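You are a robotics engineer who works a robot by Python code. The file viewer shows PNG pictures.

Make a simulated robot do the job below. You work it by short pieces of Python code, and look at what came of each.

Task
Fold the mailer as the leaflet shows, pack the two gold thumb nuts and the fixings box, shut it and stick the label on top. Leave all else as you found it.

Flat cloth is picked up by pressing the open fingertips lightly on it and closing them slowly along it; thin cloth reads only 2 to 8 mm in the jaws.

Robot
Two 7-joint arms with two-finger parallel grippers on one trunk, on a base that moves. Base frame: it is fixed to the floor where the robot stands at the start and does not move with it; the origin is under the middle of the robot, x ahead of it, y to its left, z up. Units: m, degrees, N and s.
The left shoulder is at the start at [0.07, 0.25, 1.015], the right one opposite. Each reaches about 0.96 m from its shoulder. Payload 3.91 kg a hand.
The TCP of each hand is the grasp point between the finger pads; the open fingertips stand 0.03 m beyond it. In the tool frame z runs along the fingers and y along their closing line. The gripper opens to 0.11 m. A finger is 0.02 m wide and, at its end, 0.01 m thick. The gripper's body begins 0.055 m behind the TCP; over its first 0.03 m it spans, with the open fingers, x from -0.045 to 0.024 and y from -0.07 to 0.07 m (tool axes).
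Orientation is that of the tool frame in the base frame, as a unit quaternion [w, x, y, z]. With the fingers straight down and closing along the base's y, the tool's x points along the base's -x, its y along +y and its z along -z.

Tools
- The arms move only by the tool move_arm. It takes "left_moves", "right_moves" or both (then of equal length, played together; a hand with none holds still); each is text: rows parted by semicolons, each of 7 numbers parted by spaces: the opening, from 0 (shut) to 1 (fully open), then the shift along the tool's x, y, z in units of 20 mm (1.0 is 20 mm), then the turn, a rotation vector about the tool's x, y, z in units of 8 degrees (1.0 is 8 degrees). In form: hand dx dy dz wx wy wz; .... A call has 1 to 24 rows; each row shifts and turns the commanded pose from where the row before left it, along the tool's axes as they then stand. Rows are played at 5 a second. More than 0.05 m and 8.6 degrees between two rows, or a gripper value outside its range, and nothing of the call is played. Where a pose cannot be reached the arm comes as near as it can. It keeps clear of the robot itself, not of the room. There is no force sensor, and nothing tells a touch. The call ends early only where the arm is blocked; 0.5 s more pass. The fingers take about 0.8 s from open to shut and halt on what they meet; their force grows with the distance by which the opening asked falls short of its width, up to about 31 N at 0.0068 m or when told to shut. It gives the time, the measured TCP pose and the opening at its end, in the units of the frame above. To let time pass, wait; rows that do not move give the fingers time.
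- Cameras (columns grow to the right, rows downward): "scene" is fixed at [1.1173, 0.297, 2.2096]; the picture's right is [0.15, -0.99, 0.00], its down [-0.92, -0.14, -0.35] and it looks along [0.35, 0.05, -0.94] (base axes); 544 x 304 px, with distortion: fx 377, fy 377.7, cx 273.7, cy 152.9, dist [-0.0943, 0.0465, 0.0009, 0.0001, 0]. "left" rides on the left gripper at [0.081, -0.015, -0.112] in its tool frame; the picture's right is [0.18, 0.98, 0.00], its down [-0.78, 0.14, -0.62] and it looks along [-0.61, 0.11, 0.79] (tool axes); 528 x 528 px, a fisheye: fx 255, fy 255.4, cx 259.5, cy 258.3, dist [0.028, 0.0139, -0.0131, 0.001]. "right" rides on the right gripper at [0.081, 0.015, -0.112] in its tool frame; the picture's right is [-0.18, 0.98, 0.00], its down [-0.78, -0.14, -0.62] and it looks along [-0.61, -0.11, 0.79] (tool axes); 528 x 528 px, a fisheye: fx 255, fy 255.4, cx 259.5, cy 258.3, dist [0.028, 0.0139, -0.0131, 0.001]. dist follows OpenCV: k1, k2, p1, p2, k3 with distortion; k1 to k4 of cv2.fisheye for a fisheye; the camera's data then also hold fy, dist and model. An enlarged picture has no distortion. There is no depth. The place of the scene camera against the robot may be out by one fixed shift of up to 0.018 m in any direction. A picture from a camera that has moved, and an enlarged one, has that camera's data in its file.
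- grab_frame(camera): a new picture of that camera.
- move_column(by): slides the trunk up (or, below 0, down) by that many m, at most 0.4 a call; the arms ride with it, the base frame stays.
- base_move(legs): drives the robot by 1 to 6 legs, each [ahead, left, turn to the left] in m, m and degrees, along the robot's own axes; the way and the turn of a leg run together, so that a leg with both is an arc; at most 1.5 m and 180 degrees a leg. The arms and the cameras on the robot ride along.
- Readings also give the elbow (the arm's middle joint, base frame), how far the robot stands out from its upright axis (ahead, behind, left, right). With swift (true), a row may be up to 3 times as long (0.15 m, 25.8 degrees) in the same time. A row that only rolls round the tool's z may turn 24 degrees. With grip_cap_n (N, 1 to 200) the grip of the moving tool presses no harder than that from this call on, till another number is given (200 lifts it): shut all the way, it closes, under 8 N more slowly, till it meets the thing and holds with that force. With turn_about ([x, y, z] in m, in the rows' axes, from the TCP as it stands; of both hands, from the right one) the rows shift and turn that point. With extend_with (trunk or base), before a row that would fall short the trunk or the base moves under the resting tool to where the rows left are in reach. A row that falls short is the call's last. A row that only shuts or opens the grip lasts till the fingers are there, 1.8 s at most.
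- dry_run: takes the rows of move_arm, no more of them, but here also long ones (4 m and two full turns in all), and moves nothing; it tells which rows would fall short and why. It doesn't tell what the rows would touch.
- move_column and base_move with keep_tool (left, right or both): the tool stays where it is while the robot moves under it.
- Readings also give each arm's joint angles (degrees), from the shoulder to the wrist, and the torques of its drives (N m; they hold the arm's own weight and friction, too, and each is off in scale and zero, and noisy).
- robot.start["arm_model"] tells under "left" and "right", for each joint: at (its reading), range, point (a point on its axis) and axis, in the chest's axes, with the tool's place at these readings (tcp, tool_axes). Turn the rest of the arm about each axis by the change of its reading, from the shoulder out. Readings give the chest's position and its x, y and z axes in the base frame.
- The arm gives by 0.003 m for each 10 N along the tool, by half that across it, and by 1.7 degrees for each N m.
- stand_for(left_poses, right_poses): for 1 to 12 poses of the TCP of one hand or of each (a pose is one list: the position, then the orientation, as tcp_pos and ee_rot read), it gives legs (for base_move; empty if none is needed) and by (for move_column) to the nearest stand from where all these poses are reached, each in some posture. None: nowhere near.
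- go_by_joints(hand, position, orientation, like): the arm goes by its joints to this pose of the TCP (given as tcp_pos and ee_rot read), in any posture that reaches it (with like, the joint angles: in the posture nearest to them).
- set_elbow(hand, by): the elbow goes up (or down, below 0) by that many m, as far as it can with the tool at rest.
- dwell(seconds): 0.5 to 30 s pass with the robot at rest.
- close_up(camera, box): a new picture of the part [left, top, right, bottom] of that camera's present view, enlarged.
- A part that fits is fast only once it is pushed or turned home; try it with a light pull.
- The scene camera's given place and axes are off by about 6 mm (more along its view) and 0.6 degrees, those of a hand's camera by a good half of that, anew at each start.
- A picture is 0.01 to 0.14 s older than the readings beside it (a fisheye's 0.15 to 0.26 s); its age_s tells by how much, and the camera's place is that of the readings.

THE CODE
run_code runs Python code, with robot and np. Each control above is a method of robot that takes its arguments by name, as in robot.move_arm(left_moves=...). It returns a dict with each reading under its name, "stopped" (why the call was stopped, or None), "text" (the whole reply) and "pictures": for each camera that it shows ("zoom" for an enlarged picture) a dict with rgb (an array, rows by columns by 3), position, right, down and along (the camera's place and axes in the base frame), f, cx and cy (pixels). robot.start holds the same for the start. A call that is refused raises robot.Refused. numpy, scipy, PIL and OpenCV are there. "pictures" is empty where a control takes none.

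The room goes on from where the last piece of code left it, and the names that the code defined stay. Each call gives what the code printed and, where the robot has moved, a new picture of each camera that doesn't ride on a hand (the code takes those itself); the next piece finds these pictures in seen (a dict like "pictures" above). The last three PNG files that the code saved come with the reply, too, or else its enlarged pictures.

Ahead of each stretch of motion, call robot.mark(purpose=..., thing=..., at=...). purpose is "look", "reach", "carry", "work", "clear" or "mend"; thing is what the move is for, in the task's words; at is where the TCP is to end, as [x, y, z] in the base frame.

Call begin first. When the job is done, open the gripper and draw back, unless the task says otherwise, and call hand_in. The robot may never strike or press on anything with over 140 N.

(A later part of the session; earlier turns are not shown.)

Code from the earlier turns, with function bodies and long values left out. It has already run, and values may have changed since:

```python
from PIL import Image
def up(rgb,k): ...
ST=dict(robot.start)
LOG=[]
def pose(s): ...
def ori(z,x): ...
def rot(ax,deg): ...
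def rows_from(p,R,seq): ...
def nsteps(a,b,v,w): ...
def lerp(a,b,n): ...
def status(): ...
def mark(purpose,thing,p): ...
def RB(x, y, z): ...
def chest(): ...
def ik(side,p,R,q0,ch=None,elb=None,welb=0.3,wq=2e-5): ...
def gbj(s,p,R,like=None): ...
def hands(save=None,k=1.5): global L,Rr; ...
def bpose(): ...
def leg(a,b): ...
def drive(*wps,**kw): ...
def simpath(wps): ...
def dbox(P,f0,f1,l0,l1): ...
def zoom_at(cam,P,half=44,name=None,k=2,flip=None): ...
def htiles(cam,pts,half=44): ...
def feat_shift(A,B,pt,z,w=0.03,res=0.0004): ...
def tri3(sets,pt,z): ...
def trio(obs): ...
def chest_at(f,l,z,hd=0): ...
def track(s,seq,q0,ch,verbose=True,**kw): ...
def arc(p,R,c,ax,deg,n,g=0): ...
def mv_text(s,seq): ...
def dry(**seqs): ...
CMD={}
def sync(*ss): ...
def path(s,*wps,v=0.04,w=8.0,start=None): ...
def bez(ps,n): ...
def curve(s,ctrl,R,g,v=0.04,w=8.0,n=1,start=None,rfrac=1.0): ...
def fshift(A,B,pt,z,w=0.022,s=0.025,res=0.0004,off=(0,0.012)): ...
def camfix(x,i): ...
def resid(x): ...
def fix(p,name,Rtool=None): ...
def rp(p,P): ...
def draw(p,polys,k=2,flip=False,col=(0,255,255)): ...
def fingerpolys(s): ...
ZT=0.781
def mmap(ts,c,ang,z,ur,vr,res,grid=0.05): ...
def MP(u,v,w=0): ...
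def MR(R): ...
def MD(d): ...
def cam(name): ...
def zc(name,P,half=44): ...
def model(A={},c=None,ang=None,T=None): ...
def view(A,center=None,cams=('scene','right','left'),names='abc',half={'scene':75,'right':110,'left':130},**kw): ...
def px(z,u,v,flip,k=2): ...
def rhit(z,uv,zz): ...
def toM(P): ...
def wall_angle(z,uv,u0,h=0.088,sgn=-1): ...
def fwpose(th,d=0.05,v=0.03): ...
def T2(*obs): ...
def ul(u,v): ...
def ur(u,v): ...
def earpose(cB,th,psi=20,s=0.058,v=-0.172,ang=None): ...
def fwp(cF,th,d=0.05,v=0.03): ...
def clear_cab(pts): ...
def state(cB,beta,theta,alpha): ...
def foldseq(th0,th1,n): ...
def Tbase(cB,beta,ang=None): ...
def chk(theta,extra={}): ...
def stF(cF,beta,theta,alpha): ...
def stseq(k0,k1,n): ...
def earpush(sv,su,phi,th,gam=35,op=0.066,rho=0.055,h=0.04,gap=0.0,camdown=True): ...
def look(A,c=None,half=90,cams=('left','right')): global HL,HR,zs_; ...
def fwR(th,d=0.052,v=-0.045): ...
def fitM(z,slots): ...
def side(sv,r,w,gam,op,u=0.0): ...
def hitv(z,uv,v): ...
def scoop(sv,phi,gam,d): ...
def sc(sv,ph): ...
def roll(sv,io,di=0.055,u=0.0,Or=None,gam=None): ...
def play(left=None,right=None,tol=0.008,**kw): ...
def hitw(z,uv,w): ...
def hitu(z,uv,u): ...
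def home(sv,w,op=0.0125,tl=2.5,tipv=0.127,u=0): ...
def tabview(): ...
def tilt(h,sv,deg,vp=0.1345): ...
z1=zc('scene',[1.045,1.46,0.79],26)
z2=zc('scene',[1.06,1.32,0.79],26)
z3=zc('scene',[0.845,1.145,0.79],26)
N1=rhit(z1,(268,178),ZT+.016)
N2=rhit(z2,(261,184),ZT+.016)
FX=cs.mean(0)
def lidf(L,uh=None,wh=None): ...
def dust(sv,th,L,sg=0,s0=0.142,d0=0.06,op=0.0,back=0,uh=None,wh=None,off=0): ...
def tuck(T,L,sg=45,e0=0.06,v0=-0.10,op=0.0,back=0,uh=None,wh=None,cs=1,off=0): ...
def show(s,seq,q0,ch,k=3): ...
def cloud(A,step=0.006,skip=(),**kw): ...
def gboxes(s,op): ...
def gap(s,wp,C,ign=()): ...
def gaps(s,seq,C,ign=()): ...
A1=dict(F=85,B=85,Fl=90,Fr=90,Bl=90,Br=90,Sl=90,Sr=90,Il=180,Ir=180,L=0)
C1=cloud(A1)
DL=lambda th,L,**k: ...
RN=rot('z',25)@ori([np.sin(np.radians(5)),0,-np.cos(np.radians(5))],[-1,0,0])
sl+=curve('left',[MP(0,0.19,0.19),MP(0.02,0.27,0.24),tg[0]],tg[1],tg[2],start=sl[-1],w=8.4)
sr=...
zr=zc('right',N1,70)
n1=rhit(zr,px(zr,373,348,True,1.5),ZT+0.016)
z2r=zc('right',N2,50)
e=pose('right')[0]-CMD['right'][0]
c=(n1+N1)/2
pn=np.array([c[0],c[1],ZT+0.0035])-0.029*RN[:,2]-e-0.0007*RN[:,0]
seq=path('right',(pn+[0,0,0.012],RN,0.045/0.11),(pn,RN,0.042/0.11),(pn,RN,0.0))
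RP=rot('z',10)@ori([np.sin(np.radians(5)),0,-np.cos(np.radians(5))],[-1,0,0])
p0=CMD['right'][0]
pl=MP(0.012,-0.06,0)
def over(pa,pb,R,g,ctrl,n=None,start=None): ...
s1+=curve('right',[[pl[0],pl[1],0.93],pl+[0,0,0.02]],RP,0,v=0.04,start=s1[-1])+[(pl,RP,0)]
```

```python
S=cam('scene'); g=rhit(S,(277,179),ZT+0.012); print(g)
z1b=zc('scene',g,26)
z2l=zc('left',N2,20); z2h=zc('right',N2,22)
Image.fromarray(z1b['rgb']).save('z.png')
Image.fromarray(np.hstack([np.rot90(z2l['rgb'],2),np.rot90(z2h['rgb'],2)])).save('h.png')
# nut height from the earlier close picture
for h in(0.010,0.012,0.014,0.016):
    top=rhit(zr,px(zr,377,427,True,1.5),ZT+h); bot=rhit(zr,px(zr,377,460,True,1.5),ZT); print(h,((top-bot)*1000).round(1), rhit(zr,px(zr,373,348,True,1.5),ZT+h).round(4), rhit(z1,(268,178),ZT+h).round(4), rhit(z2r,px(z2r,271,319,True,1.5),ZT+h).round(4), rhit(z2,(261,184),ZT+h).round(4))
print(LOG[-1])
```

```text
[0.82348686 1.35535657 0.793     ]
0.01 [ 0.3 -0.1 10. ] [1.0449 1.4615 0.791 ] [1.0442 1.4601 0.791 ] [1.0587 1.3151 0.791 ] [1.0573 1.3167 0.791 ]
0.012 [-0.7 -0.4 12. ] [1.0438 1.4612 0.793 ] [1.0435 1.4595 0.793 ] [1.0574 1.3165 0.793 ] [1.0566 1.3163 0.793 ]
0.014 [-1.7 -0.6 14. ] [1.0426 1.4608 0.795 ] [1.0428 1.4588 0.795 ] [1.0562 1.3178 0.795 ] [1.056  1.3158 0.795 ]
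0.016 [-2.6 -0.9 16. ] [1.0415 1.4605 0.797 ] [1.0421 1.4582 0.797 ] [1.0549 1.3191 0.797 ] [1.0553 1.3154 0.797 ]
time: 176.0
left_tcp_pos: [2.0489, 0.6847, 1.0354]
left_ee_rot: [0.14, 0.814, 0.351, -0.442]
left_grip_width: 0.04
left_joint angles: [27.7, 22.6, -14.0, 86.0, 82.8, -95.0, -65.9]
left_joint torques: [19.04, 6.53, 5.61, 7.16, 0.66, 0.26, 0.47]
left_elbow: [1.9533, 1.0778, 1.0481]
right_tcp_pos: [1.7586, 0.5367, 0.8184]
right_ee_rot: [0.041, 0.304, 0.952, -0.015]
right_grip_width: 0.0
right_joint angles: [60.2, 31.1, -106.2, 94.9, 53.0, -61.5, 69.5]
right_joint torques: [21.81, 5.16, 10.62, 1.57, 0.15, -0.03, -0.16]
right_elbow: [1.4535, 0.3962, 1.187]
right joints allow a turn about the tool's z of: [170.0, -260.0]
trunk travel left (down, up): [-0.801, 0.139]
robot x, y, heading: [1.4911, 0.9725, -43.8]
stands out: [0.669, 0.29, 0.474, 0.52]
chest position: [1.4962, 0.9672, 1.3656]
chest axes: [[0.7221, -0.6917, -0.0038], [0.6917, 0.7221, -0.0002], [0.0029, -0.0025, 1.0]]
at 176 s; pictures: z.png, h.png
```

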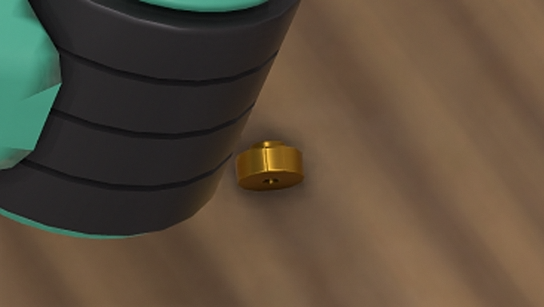

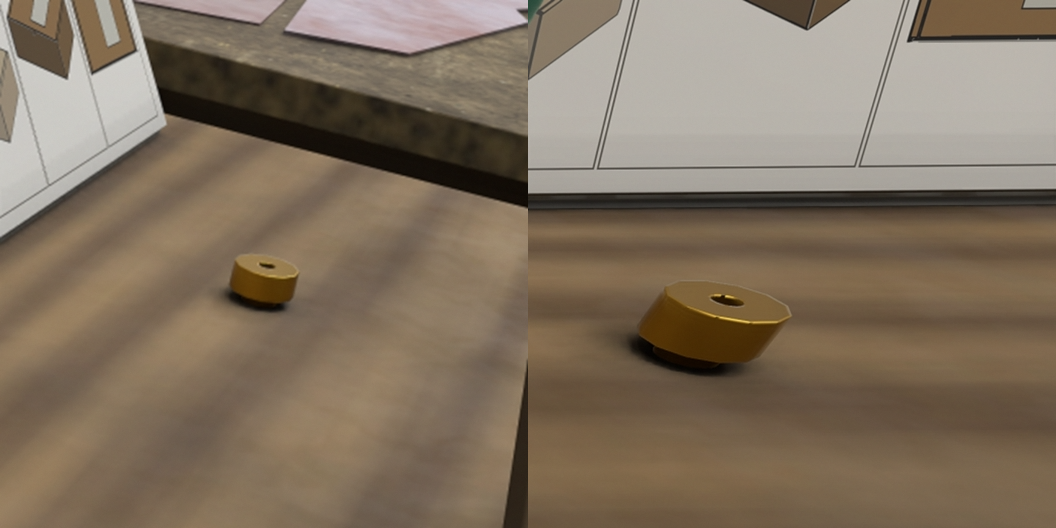

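```python
up(z1b['rgb'][120:210,220:320],8).save('z.png')
hole=rhit(z1b,(270,181),ZT+0.0122); a=rhit(z1b,(237,177),ZT+0.0122); b=rhit(z1b,(304,178),ZT+0.0122)
d=(b-a); d/=np.linalg.norm(d); ax=np.array([-d[1],d[0],0]); print(hole.round(4),np.linalg.norm(b-a),d.round(3),ax.round(3))
NB=hole+ax*0.0055*np.sign(ax[0]); print(NB)
yaw=np.degrees(np.arctan2(-d[1],-d[0]))-90; print('yaw',yaw)
RB=rot('z',yaw)@ori([0,0,-1],[-1,0,0])
pb=np.array([NB[0],NB[1],ZT+0.0315]); p0=CMD['right'][0]
s1=path('right',(p0+[0,0,0.04],None,0.1))
s1+=curve('right',[p0+[0,0,0.13],[0.83,1.52,0.95],pb+[0,0,0.13],pb+[0,0,0.05]],RB,0.05/0.11,v=0.045,start=s1[-1])
gaps('right',s1,C1); show('right',s1,ST['right_joint angles'],chest(),4)
```

```text
[0.8201 1.3518 0.7932] 0.02560669679718424 [ 0.813 -0.582  0.   ] [0.582 0.813 0.   ]
[0.82333536 1.35623683 0.7932    ]
yaw 54.39992580879979
right 0:33 body/Dr | 1:31 tip-1/Ir | 2:24 tip-1/Ir | 3:28 body/Dr | 4:39 body/Dr | 5:60 body/Dr | 6:86 body/Dr | 7:113 body/Dr | 8:126 wrist/Dr
   0 [  63.   33. -105.  100.   56.  -65.   70.] e 0.000 elb [0.73 1.31 1.21] wr [0.82 1.63 1.05] cab 0.32
   4 [  73.   54. -108.  111.   66.  -64.   35.] e 0.000 elb [0.67 1.2  1.29] wr [0.82 1.5  1.13] cab 0.34
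   8 [  70.   63. -113.   99.   71.  -51.   -7.] e 0.000 elb [0.62 1.16 1.29] wr [0.82 1.36 1.05] cab 0.30
at 176 s; pictures: z.png
```

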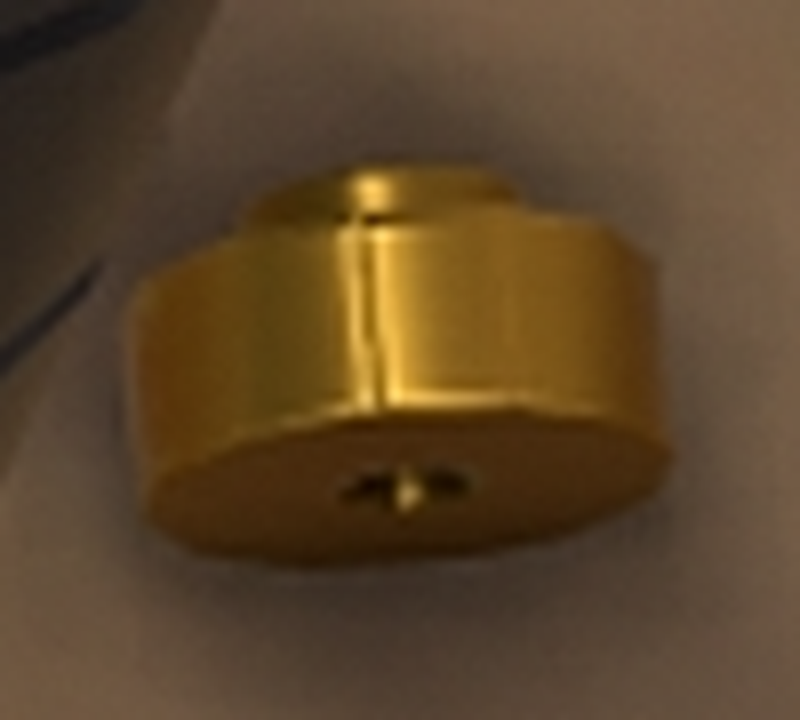

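```python
a=rhit(z1b,(238.1,183.1),ZT+0.0122); b=rhit(z1b,(304.4,176.5),ZT+0.0122); d=(b-a)/np.linalg.norm(b-a); ax=np.array([-d[1],d[0],0])
NB=(a+b)/2+ax*0.0075; yaw=np.degrees(np.arctan2(ax[1],ax[0]))-90; print(NB,yaw)
RB=rot('z',yaw)@ori([0,0,-1],[-1,0,0])
pb=np.array([NB[0],NB[1],ZT+0.0315]); p0=CMD['right'][0]
s1=path('right',(p0+[-0.003,0,0.045],None,0.1),v=0.05)
s1+=curve('right',[p0+[-0.01,0,0.14],[0.82,1.52,0.955],pb+[0,0,0.13],pb+[0,0,0.045]],RB,0.045/0.11,v=0.042,start=s1[-1])
gaps('right',s1,C1)
assert min(gap('right',w,C1)[0] for w in s1)>0.012
mark('mend','first gold thumb nut',s1[-1][0])
play(right=s1)
zr=zc('right',NB,70)
Image.fromarray(draw(zr,[[NB],[NB-ax*0.0075],[NB+ax*0.0075]]+fingerpolys('right'),1.5,True)).save('z.png')
```

```text
[0.82441561 1.35845551 0.7932    ] -28.787240848728594
right 0:37 body/L | 1:36 tip-1/Ir | 2:27 tip-1/Ir | 3:38 tip+1/Ir | 4:45 tip+1/Sr | 5:49 body/Dr | 6:43 body/Dr | 7:56 body/Dr | 8:84 body/Dr | 9:99 body/Dr
  right at [0.8222 1.3604 0.8581] err mm [-2.3  1.9  0.6] deg [-0.   0.   0.3] w 0.0449 elb [0.6  1.15 1.26] q [61, 64, -102, 100, 67, -56, 75]
at 179 s; pictures: scene, z.png
```

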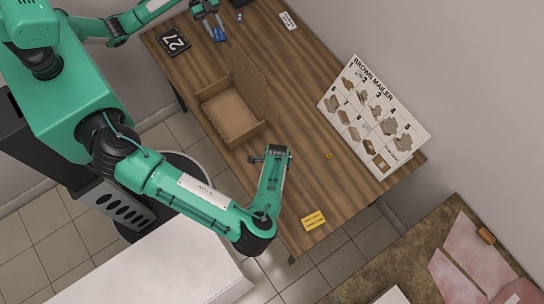

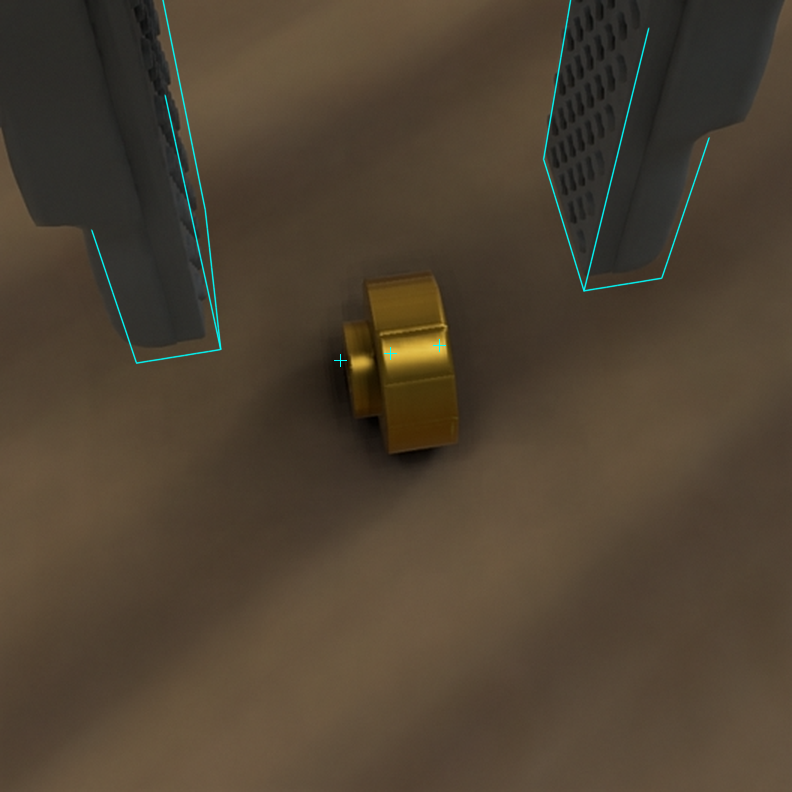

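```python
c=rhit(zr,px(zr,398,364,True,1.5),ZT+0.0122); print(c.round(4))
c=(c+NB)/2; pb=np.array([c[0],c[1],ZT+0.0315])
mark('mend','first gold thumb nut',pb)
play(right=path('right',(pb+[0,0,0.01],RB,0.036/0.11),(pb,RB,0.034/0.11),(pb,RB,0.0)),grip_cap_n=18)
zr=zc('right',NB,70); Image.fromarray(draw(zr,fingerpolys('right'),1.5,True)).save('z.png')
```

```text
[0.8222 1.3587 0.7932]
  right at [0.8214 1.359  0.8128] err mm [-1.9  0.5  0.3] deg [0.  0.  0.3] w 0.0137 elb [0.61 1.17 1.25] q [57, 60, -103, 93, 66, -51, 75]
at 181 s; pictures: scene, z.png
```

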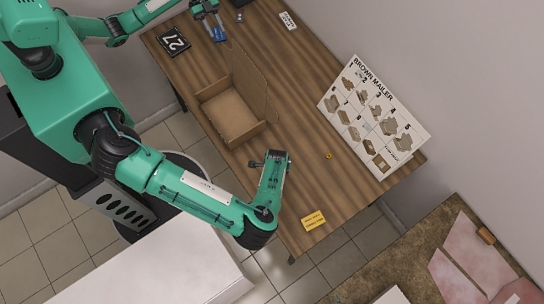

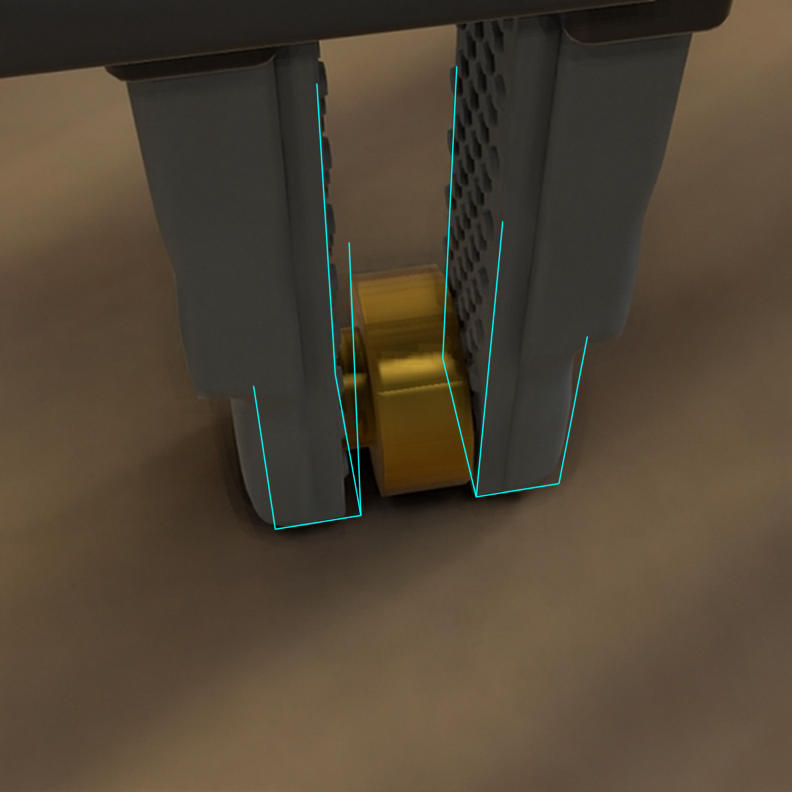

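```python
RP=ori([0,0,-1],[-1,0,0])
p0=CMD['right'][0]; pl=MP(0.018,-0.042,0); pl[2]=p0[2]+0.0045
s1=curve('right',[p0+[0,0,0.12],[0.82,1.45,0.95],[0.825,1.58,0.94]],RP,0,v=0.04)
s1+=curve('right',[[pl[0]-0.005,pl[1],0.935],pl+[0,0,0.015]],RP,0,v=0.04,start=s1[-1])+[(pl,RP,0)]
gaps('right',s1,C1)
assert min(gap('right',w,C1)[0] for w in s1)>0.008
mark('carry','first gold thumb nut',pl)
play(right=s1)
hands('h.png')
```

```text
right 0:94 body2/Dr | 1:80 body/Dr | 2:59 body/Dr | 3:45 body/Dr | 4:48 body/Dr | 5:52 body/Dr | 6:42 tip+1/Sr | 7:39 tip-1/Ir | 8:43 tip-1/Ir | 9:43 body/Dr | 10:37 body/L | 11:19 tip+1/base | 12:4 tip+1/base
Traceback (most recent call last):
  File "code103", line 6, in <module>
    assert min(gap('right',w,C1)[0] for w in s1)>0.008
           ^^^^^^^^^^^^^^^^^^^^^^^^^^^^^^^^^^^^^^^^^^^
AssertionError
at 181 s; pictures: none, as the robot has not moved
```

```python
C1w={k:v for k,v in C1.items() if k!='base'}
print(min(gap('right',w,C1w) for w in s1))
mark('carry','first gold thumb nut',pl)
play(right=s1)
hands('h.png')
```

```text
(np.float64(0.012580127840328793), 'body', 'Ir')
  right at [0.8403 1.6553 0.8163] err mm [-2.2 -0.5 -0.7] deg [0.  0.  0.1] w 0.0137 elb [0.73 1.34 1.18] q [60, 28, -104, 90, 60, -64, 75]
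at 185 s; pictures: scene, h.png
```

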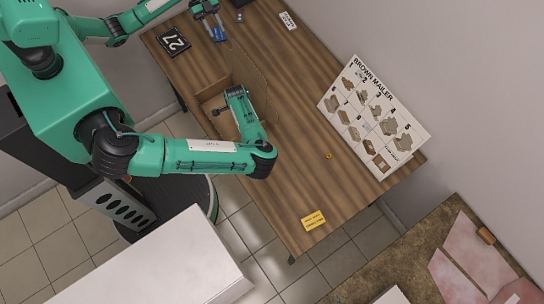

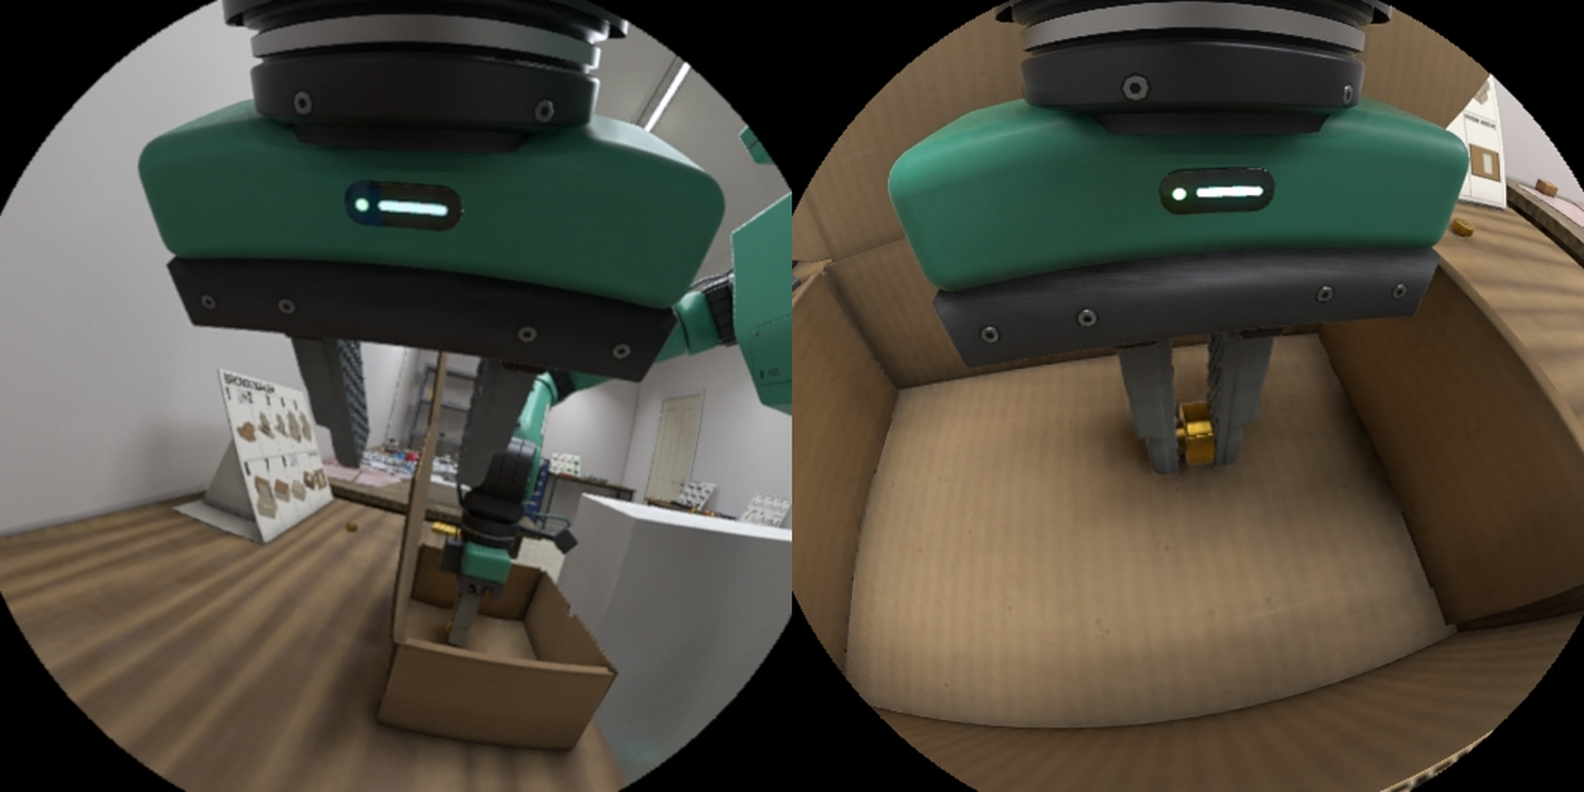

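```python
V=np.array([rhit(z2r,px(z2r,*uv,True,1.5),ZT+0.0145) for uv in[(232,251),(273,260),(316,286),(346,320),(358,355),(346,384),(313,394),(269,384),(226,356),(196,320),(187,285),(200,259)]])
c=V.mean(0); an=np.degrees(np.arctan2(*(V-c)[:,1::-1].T))%30; print(c.round(4),an.round(0),np.linalg.norm(V-c,axis=1).round(4))
va=np.degrees(np.angle(np.exp(1j*np.radians(an*12)).mean()))/12
yaw=(va+15+15)%30-15; print('yaw',yaw)
RN2=rot('z',yaw)@ori([np.sin(np.radians(3)),0,-np.cos(np.radians(3))],[-1,0,0])
N2=np.array([1.0562,1.3168,ZT+0.0145]); pn=np.array([N2[0],N2[1],ZT+0.0025])-0.029*RN2[:,2]
p0=CMD['right'][0]
s1=[(p0,RP,0.03/0.11)]; s1+=path('right',(p0+[0,0,0.04],None,0.032/0.11),v=0.05,start=s1[-1])
s1+=curve('right',[p0+[-0.01,0,0.15],[0.82,1.55,0.96],[0.84,1.33,0.94],pn+[-0.02,0,0.12],pn+[0,0,0.04]],RN2,0.048/0.11,v=0.046,start=s1[-1])
gaps('right',s1,C1w); show('right',s1,ST['right_joint angles'],chest(),6)
assert min(gap('right',w,C1w)[0] for w in s1)>0.01
mark('clear','first gold thumb nut',s1[1][0]); 
play(right=s1[:1])
mark('reach','second gold thumb nut',s1[-1][0])
play(right=s1[1:])
zr=zc('right',N2,70)
Image.fromarray(draw(zr,[[N2]]+fingerpolys('right'),1.5,True)).save('z.png')
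```

```text
[1.0557 1.3182 0.7955] [15. 15. 13. 14. 15. 14. 15. 15. 15. 15. 15. 15.] [0.0128 0.0127 0.0127 0.0127 0.0127 0.0127 0.0127 0.0126 0.0125 0.0127
 0.0129 0.013 ]
yaw -0.31712047223867046
right 0:13 body/Ir | 1:33 body/L | 2:42 body/L | 3:31 tip-1/Ir | 4:41 tip-1/Sr | 5:40 body/L | 6:28 body/Dr | 7:11 body/Dr | 8:14 body/Dr | 9:47 body/Dr | 10:74 body/Dr | 11:97 body2/Dr | 12:121 body2/Dr | 13:139 body2/Dr
   0 [  60.   28. -104.   89.   61.  -64.   74.] e 0.000 elb [0.74 1.34 1.18] wr [0.84 1.66 1.01] cab 0.31
   6 [  71.   53. -101.  107.   69.  -68.   61.] e 0.000 elb [0.67 1.2  1.28] wr [0.85 1.49 1.14] cab 0.35
   12 [ 67.  45. -96.  59.  86. -60.  18.] e 0.000 elb [0.7  1.24 1.25] wr [1.02 1.32 1.08] cab 0.35
   13 [ 64.  38. -95.  45.  89. -58.  10.] e 0.000 elb [0.72 1.28 1.22] wr [1.04 1.32 1.04] cab 0.33
  right at [0.8397 1.6558 0.8167] err mm [-2.8  0.  -0.3] deg [0.  0.  0.1] w 0.0296 elb [0.73 1.34 1.17] q [60, 28, -104, 90, 60, -64, 75]
  right at [1.0538 1.3167 0.8517] err mm [-0.9 -0.1 -0.8] deg [-0.2 -0.1  0.3] w 0.0481 elb [0.72 1.28 1.22] q [64, 39, -94, 46, 88, -58, 11]
at 189 s; pictures: scene, z.png
```

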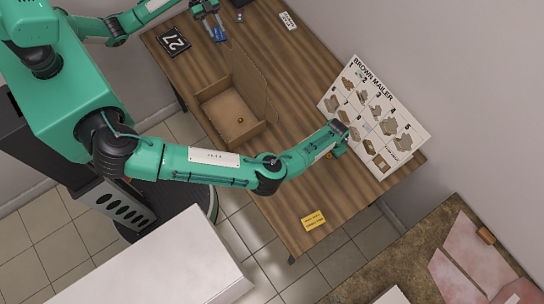

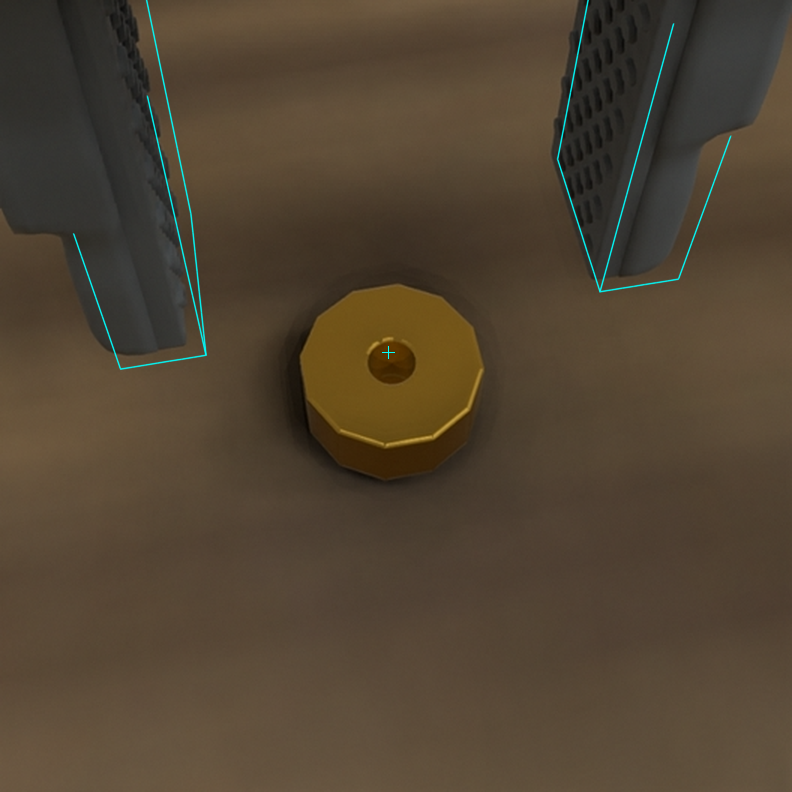

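```python
c=rhit(zr,px(zr,391,361,True,1.5),ZT+0.0145); print(c.round(4))
pn=np.array([c[0]+0.001,c[1],ZT+0.0022])-0.029*RN2[:,2]
mark('reach','second gold thumb nut',pn)
play(right=path('right',(pn+[0,0,0.01],RN2,0.042/0.11),(pn,RN2,0.04/0.11),(pn,RN2,0.0)),grip_cap_n=18)
zr=zc('right',N2,70); Image.fromarray(draw(zr,fingerpolys('right'),1.5,True)).save('z.png')
look(A1,MP(0.05,0,0.12),100)
```

```text
[1.0548 1.3166 0.7955]
  right at [1.0546 1.3185 0.811 ] err mm [ 0.3  1.8 -1.2] deg [-0.2 -0.1  0.2] w 0.0252 elb [0.72 1.31 1.2 ] q [60, 33, -92, 36, 90, -56, 6]
at 191 s; pictures: scene, z.png, a.png, h.png
```

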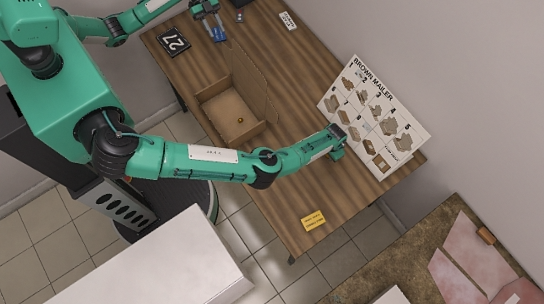

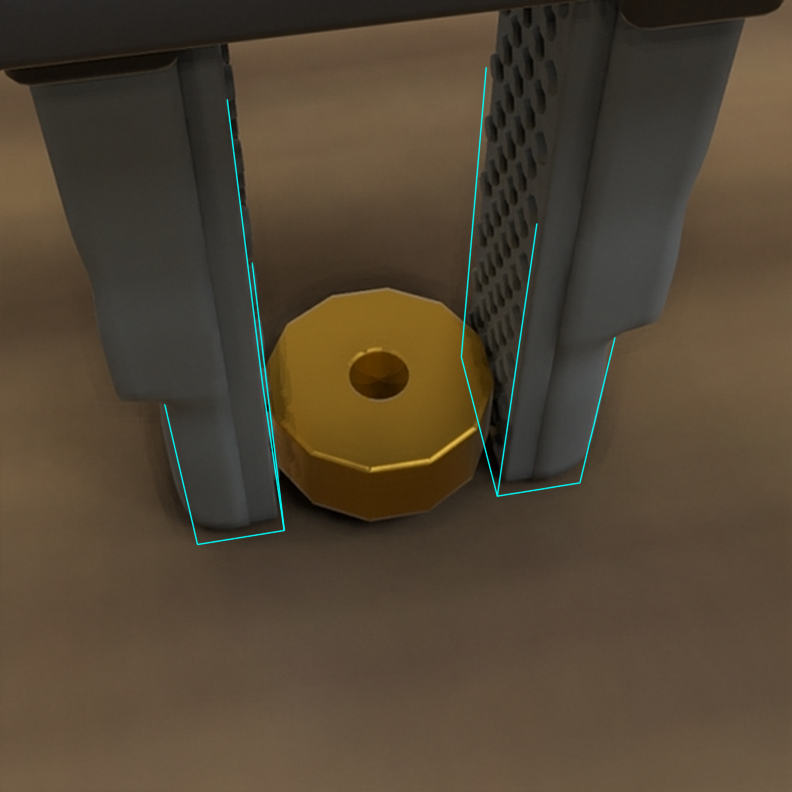

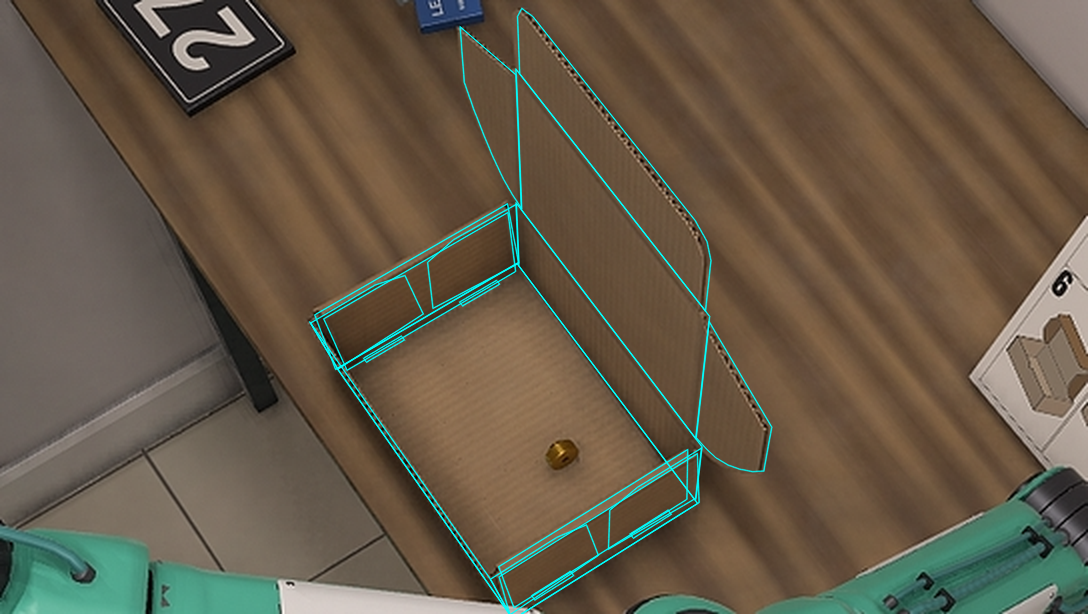

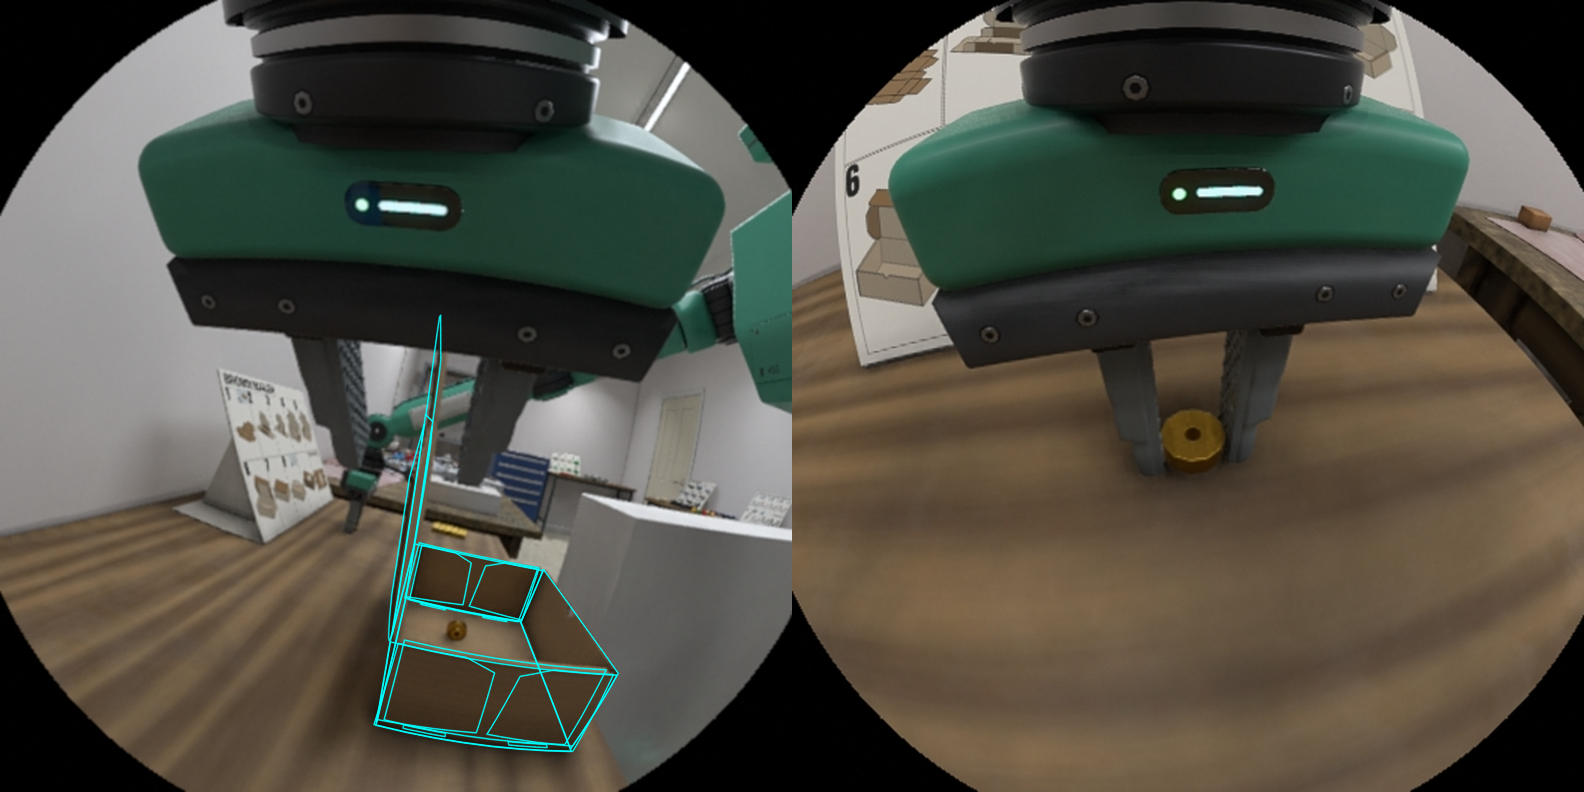

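```python
p0=CMD['right'][0]; pl=MP(-0.025,-0.042,0); pl[2]=0.811+0.0045
s1=[(p0+[0,0,0.012],RN2,0)]
s1+=curve('right',[p0+[-0.02,0,0.06],[0.86,1.34,0.88],[0.81,1.47,0.945],[0.803,1.58,0.938]],RN2,0,v=0.04,start=s1[-1])
s1+=curve('right',[[pl[0],pl[1],0.932],pl+[0,0,0.015]],RN2,0,v=0.04,start=s1[-1])+[(pl,RN2,0)]
gaps('right',s1,C1w)
assert min(gap('right',w,C1w)[0] for w in s1)>0.01
mark('carry','second gold thumb nut',pl)
play(right=s1)
hands('h.png')
```

```text
right 0:140 body2/Dr | 1:120 body2/Dr | 2:98 body2/Dr | 3:82 body2/Dr | 4:65 body/Dr | 5:43 body/Dr | 6:22 body/Dr | 7:36 body/Dr | 8:55 body/Dr | 9:57 tip+1/Sr | 10:38 tip+1/Sr | 11:37 tip-1/Ir | 12:41 tip-1/Ir | 13:56 tip-1/Ir | 14:50 body/Ir | 15:18 body/Ir | 16:12 body/Ir
  right at [0.8002 1.6552 0.8143] err mm [ 0.7 -0.6 -1.2] deg [-0.1 -0.2  0.1] w 0.0252 elb [0.72 1.33 1.17] q [57, 30, -105, 98, 51, -66, 83]
at 195 s; pictures: scene, h.png
```

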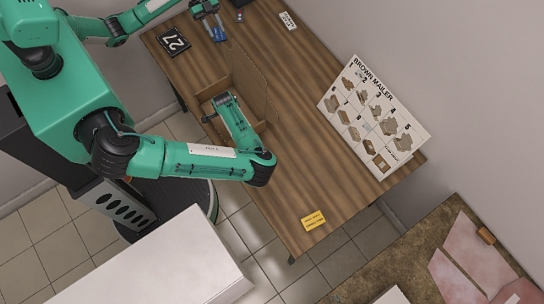

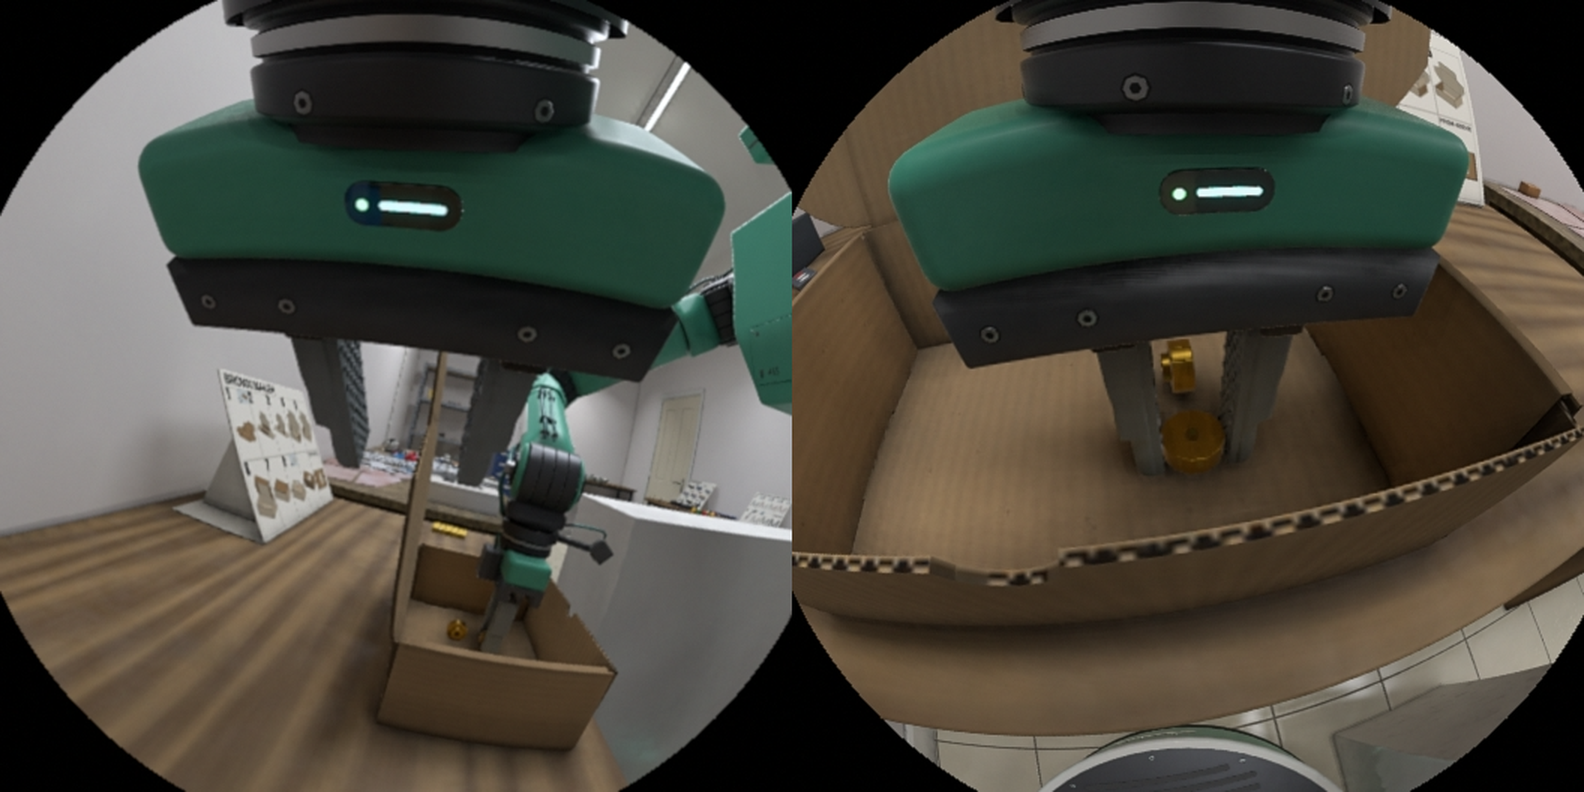

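```python
RF=rot('z',-8.2)@ori([0,0,-1],[-1,0,0]); pf=np.array([FX[0],FX[1],ZT+0.032])
p0=CMD['right'][0]
s1=[(p0,RN2,0.038/0.11)]; s1+=path('right',(p0+[0,0,0.045],None,0.04/0.11),v=0.05,start=s1[-1])
s1+=curve('right',[p0+[0,0,0.15],[0.80,1.55,0.96],[0.82,1.30,0.94],pf+[0,0,0.11],pf+[0,0,0.05]],RF,0.08/0.11,v=0.048,start=s1[-1])
gaps('right',s1,C1w); show('right',s1,ST['right_joint angles'],chest(),6)
assert min(gap('right',w,C1w)[0] for w in s1)>0.01
mark('clear','second gold thumb nut',s1[1][0]); 
play(right=s1[:1])
mark('reach','fixings box',s1[-1][0])
play(right=s1[1:])
zr=zc('right',FX,120)
Image.fromarray(draw(zr,[np.vstack([cs_,cs_[:1]]) for cs_ in [np.array([rhit(z3,uv,ZT+0.02) for uv in[(131,162),(329,63),(396,183),(196,286)]])]]+fingerpolys('right'),1.5,True)).save('z.png')
```

```text
right 0:12 body/Ir | 1:44 body/Ir | 2:39 tip-1/Ir | 3:29 tip-1/Ir | 4:43 tip+1/Ir | 5:44 tip+1/Sr | 6:67 tip+1/Sr | 7:67 body/Dr | 8:78 body/Dr | 9:107 body/Dr | 10:145 body/Dr | 11:186 body/Dr | 12:228 body/Dr | 13:269 body/Dr | 14:296 body/Dr
   0 [  57.   30. -105.   97.   52.  -65.   83.] e 0.000 elb [0.72 1.33 1.17] wr [0.79 1.66 1.01] cab 0.28
   6 [  68.   59. -101.  115.   64.  -68.   68.] e 0.000 elb [0.64 1.18 1.28] wr [0.8  1.48 1.14] cab 0.33
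   12 [  66.   76. -101.   91.   82.  -55.   27.] e 0.000 elb [0.54 1.12 1.31] wr [0.83 1.21 1.1 ] cab 0.31
   14 [  61.   72. -101.   74.   92.  -50.   14.] e 0.000 elb [0.56 1.13 1.29] wr [0.84 1.14 1.05] cab 0.29
  right at [0.7995 1.6553 0.8145] err mm [ 0.  -0.5 -1. ] deg [-0.1 -0.   0.3] w 0.0379 elb [0.72 1.33 1.17] q [57, 30, -105, 98, 51, -66, 83]
  right at [0.839  1.1381 0.8624] err mm [-2.3 -0.3 -0.6] deg [-0.  -0.   0.2] w 0.0801 elb [0.56 1.13 1.3 ] q [63, 72, -104, 76, 91, -49, 14]
at 199 s; pictures: scene, z.png
```

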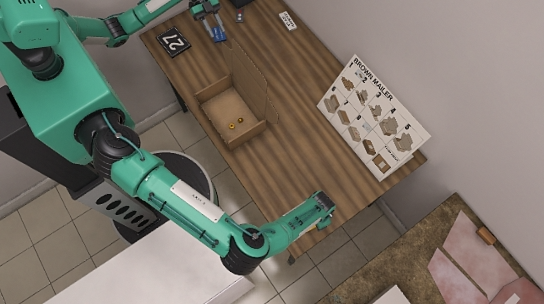

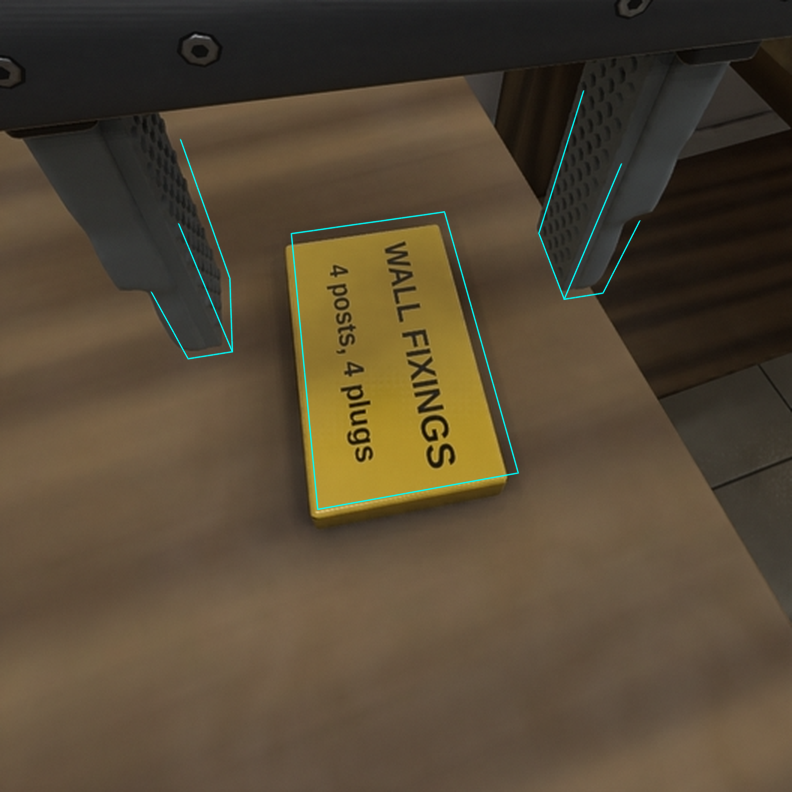

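```python
for h in(0.010,0.013,0.016,0.02):
    a=np.array([rhit(zr,px(zr,*uv,True,1.5),ZT+h) for uv in[(312,515),(287,246),(439,224),(507,479)]]); b=np.array([rhit(z3,uv,ZT+h) for uv in[(131,162),(329,63),(396,183),(196,286)]])
    print(h,a.mean(0).round(4),b.mean(0).round(4),np.linalg.norm(a[1]-a[0]).round(4),np.linalg.norm(b[1]-b[0]).round(4),np.linalg.norm(a[3]-a[0]).round(4),np.linalg.norm(b[3]-b[0]).round(4))
    if h==0.016: c=a.mean(0)
pf=np.array([c[0]+0.002,c[1],ZT+0.0318])
mark('reach','fixings box',pf)
play(right=path('right',(pf+[0,0,0.012],RF,0.07/0.11),(pf,RF,0.068/0.11),(pf,RF,0.0)),grip_cap_n=14)
zr=zc('right',FX,120); Image.fromarray(draw(zr,fingerpolys('right'),1.5,True)).save('z.png')
```

```text
0.01 [0.8433 1.1395 0.791 ] [0.8433 1.1393 0.791 ] 0.0844 0.0839 0.0517 0.051
0.013 [0.8419 1.14   0.794 ] [0.8427 1.139  0.794 ] 0.083 0.0838 0.0509 0.0509
0.016 [0.8406 1.1404 0.797 ] [0.8421 1.1387 0.797 ] 0.0816 0.0836 0.05 0.0508
0.02 [0.8388 1.141  0.801 ] [0.8413 1.1383 0.801 ] 0.0798 0.0833 0.0489 0.0506
  right at [0.8405 1.1427 0.8141] err mm [-2.1  2.4  1.3] deg [-0.  -0.3  0.2] w 0.0515 elb [0.57 1.15 1.27] q [57, 67, -103, 69, 94, -44, 12]
at 202 s; pictures: scene, z.png
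```

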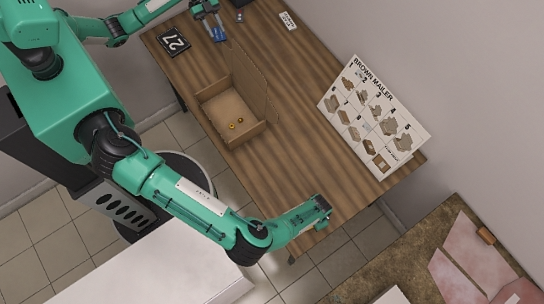

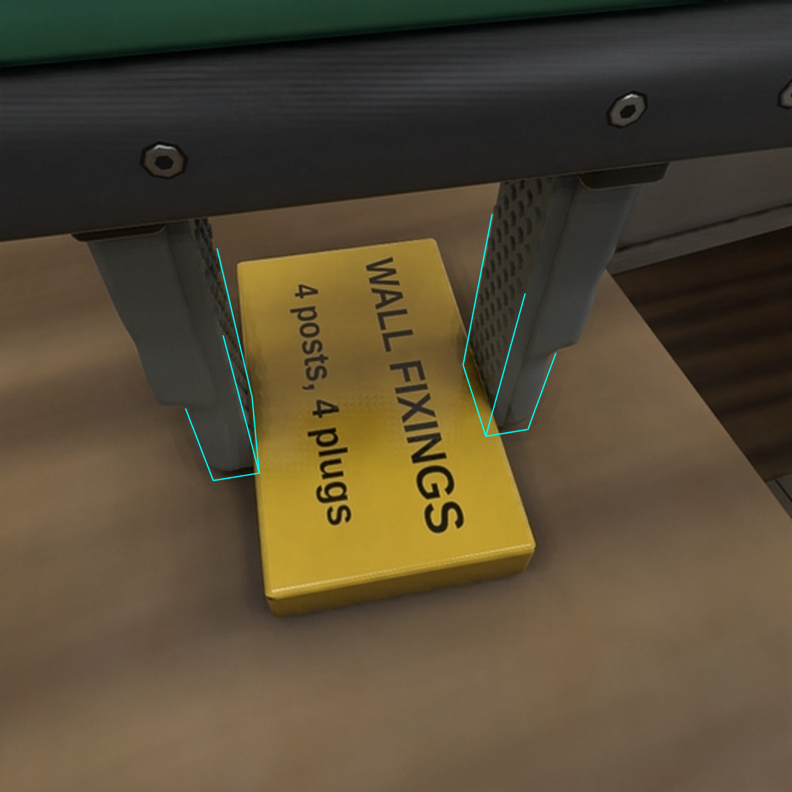

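```python
p0=CMD['right'][0]-[0,0,0.0032]
mark('reach','fixings box',p0)
play(right=[(p0,RF,0.058/0.11),(p0,RF,0.0)],grip_cap_n=14)
zg=pose('right')[0][2]
pl=MP(0.0,0.03,0); pl[2]=zg+0.0045
s1=[(p0+[0,0,0.012],RF,0)]
s1+=curve('right',[p0+[0,0.02,0.06],[0.82,1.35,0.90],[0.815,1.48,0.948],[0.815,1.62,0.94]],RP,0,v=0.042,start=s1[-1])
s1+=curve('right',[[pl[0]-0.004,pl[1],0.935],pl+[0,0,0.015]],RP,0,v=0.04,start=s1[-1])+[(pl,RP,0)]
chk=[(p,R,0.052/0.11) for p,R,g in s1]; gaps('right',chk,C1w)
assert min(gap('right',w,C1w)[0] for w in chk)>0.01 and 0.048<ST['right_grip_width']<0.054
mark('carry','fixings box',pl)
play(right=s1)
hands('h.png')
```

```text
right at [0.8403 1.1421 0.8109] err mm [-2.3  1.7  1.3] deg [-0.1 -0.1 -0.2] w 0.0514 elb [0.57 1.15 1.27] q [57, 67, -103, 68, 94, -44, 12]
right 0:294 body2/Dr | 1:262 body2/Dr | 2:224 body/Dr | 3:185 body/Dr | 4:147 body/Dr | 5:111 body/Dr | 6:79 body/Dr | 7:59 body/Dr | 8:60 body/Dr | 9:46 tip+1/Sr | 10:37 tip+1/Ir | 11:42 tip-1/Sr | 12:41 tip-1/Ir | 13:56 tip-1/Ir | 14:62 body/L | 15:58 body/L | 16:53 body/L | 17:28 body/Il | 18:25 body/Il
  right at [0.8226 1.7285 0.8137] err mm [-1.9  0.7 -1.7] deg [-0.2 -0.2 -0. ] w 0.0513 elb [0.75 1.4  1.16] q [58, 19, -104, 87, 58, -67, 81]
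at 208 s; pictures: scene, h.png
```

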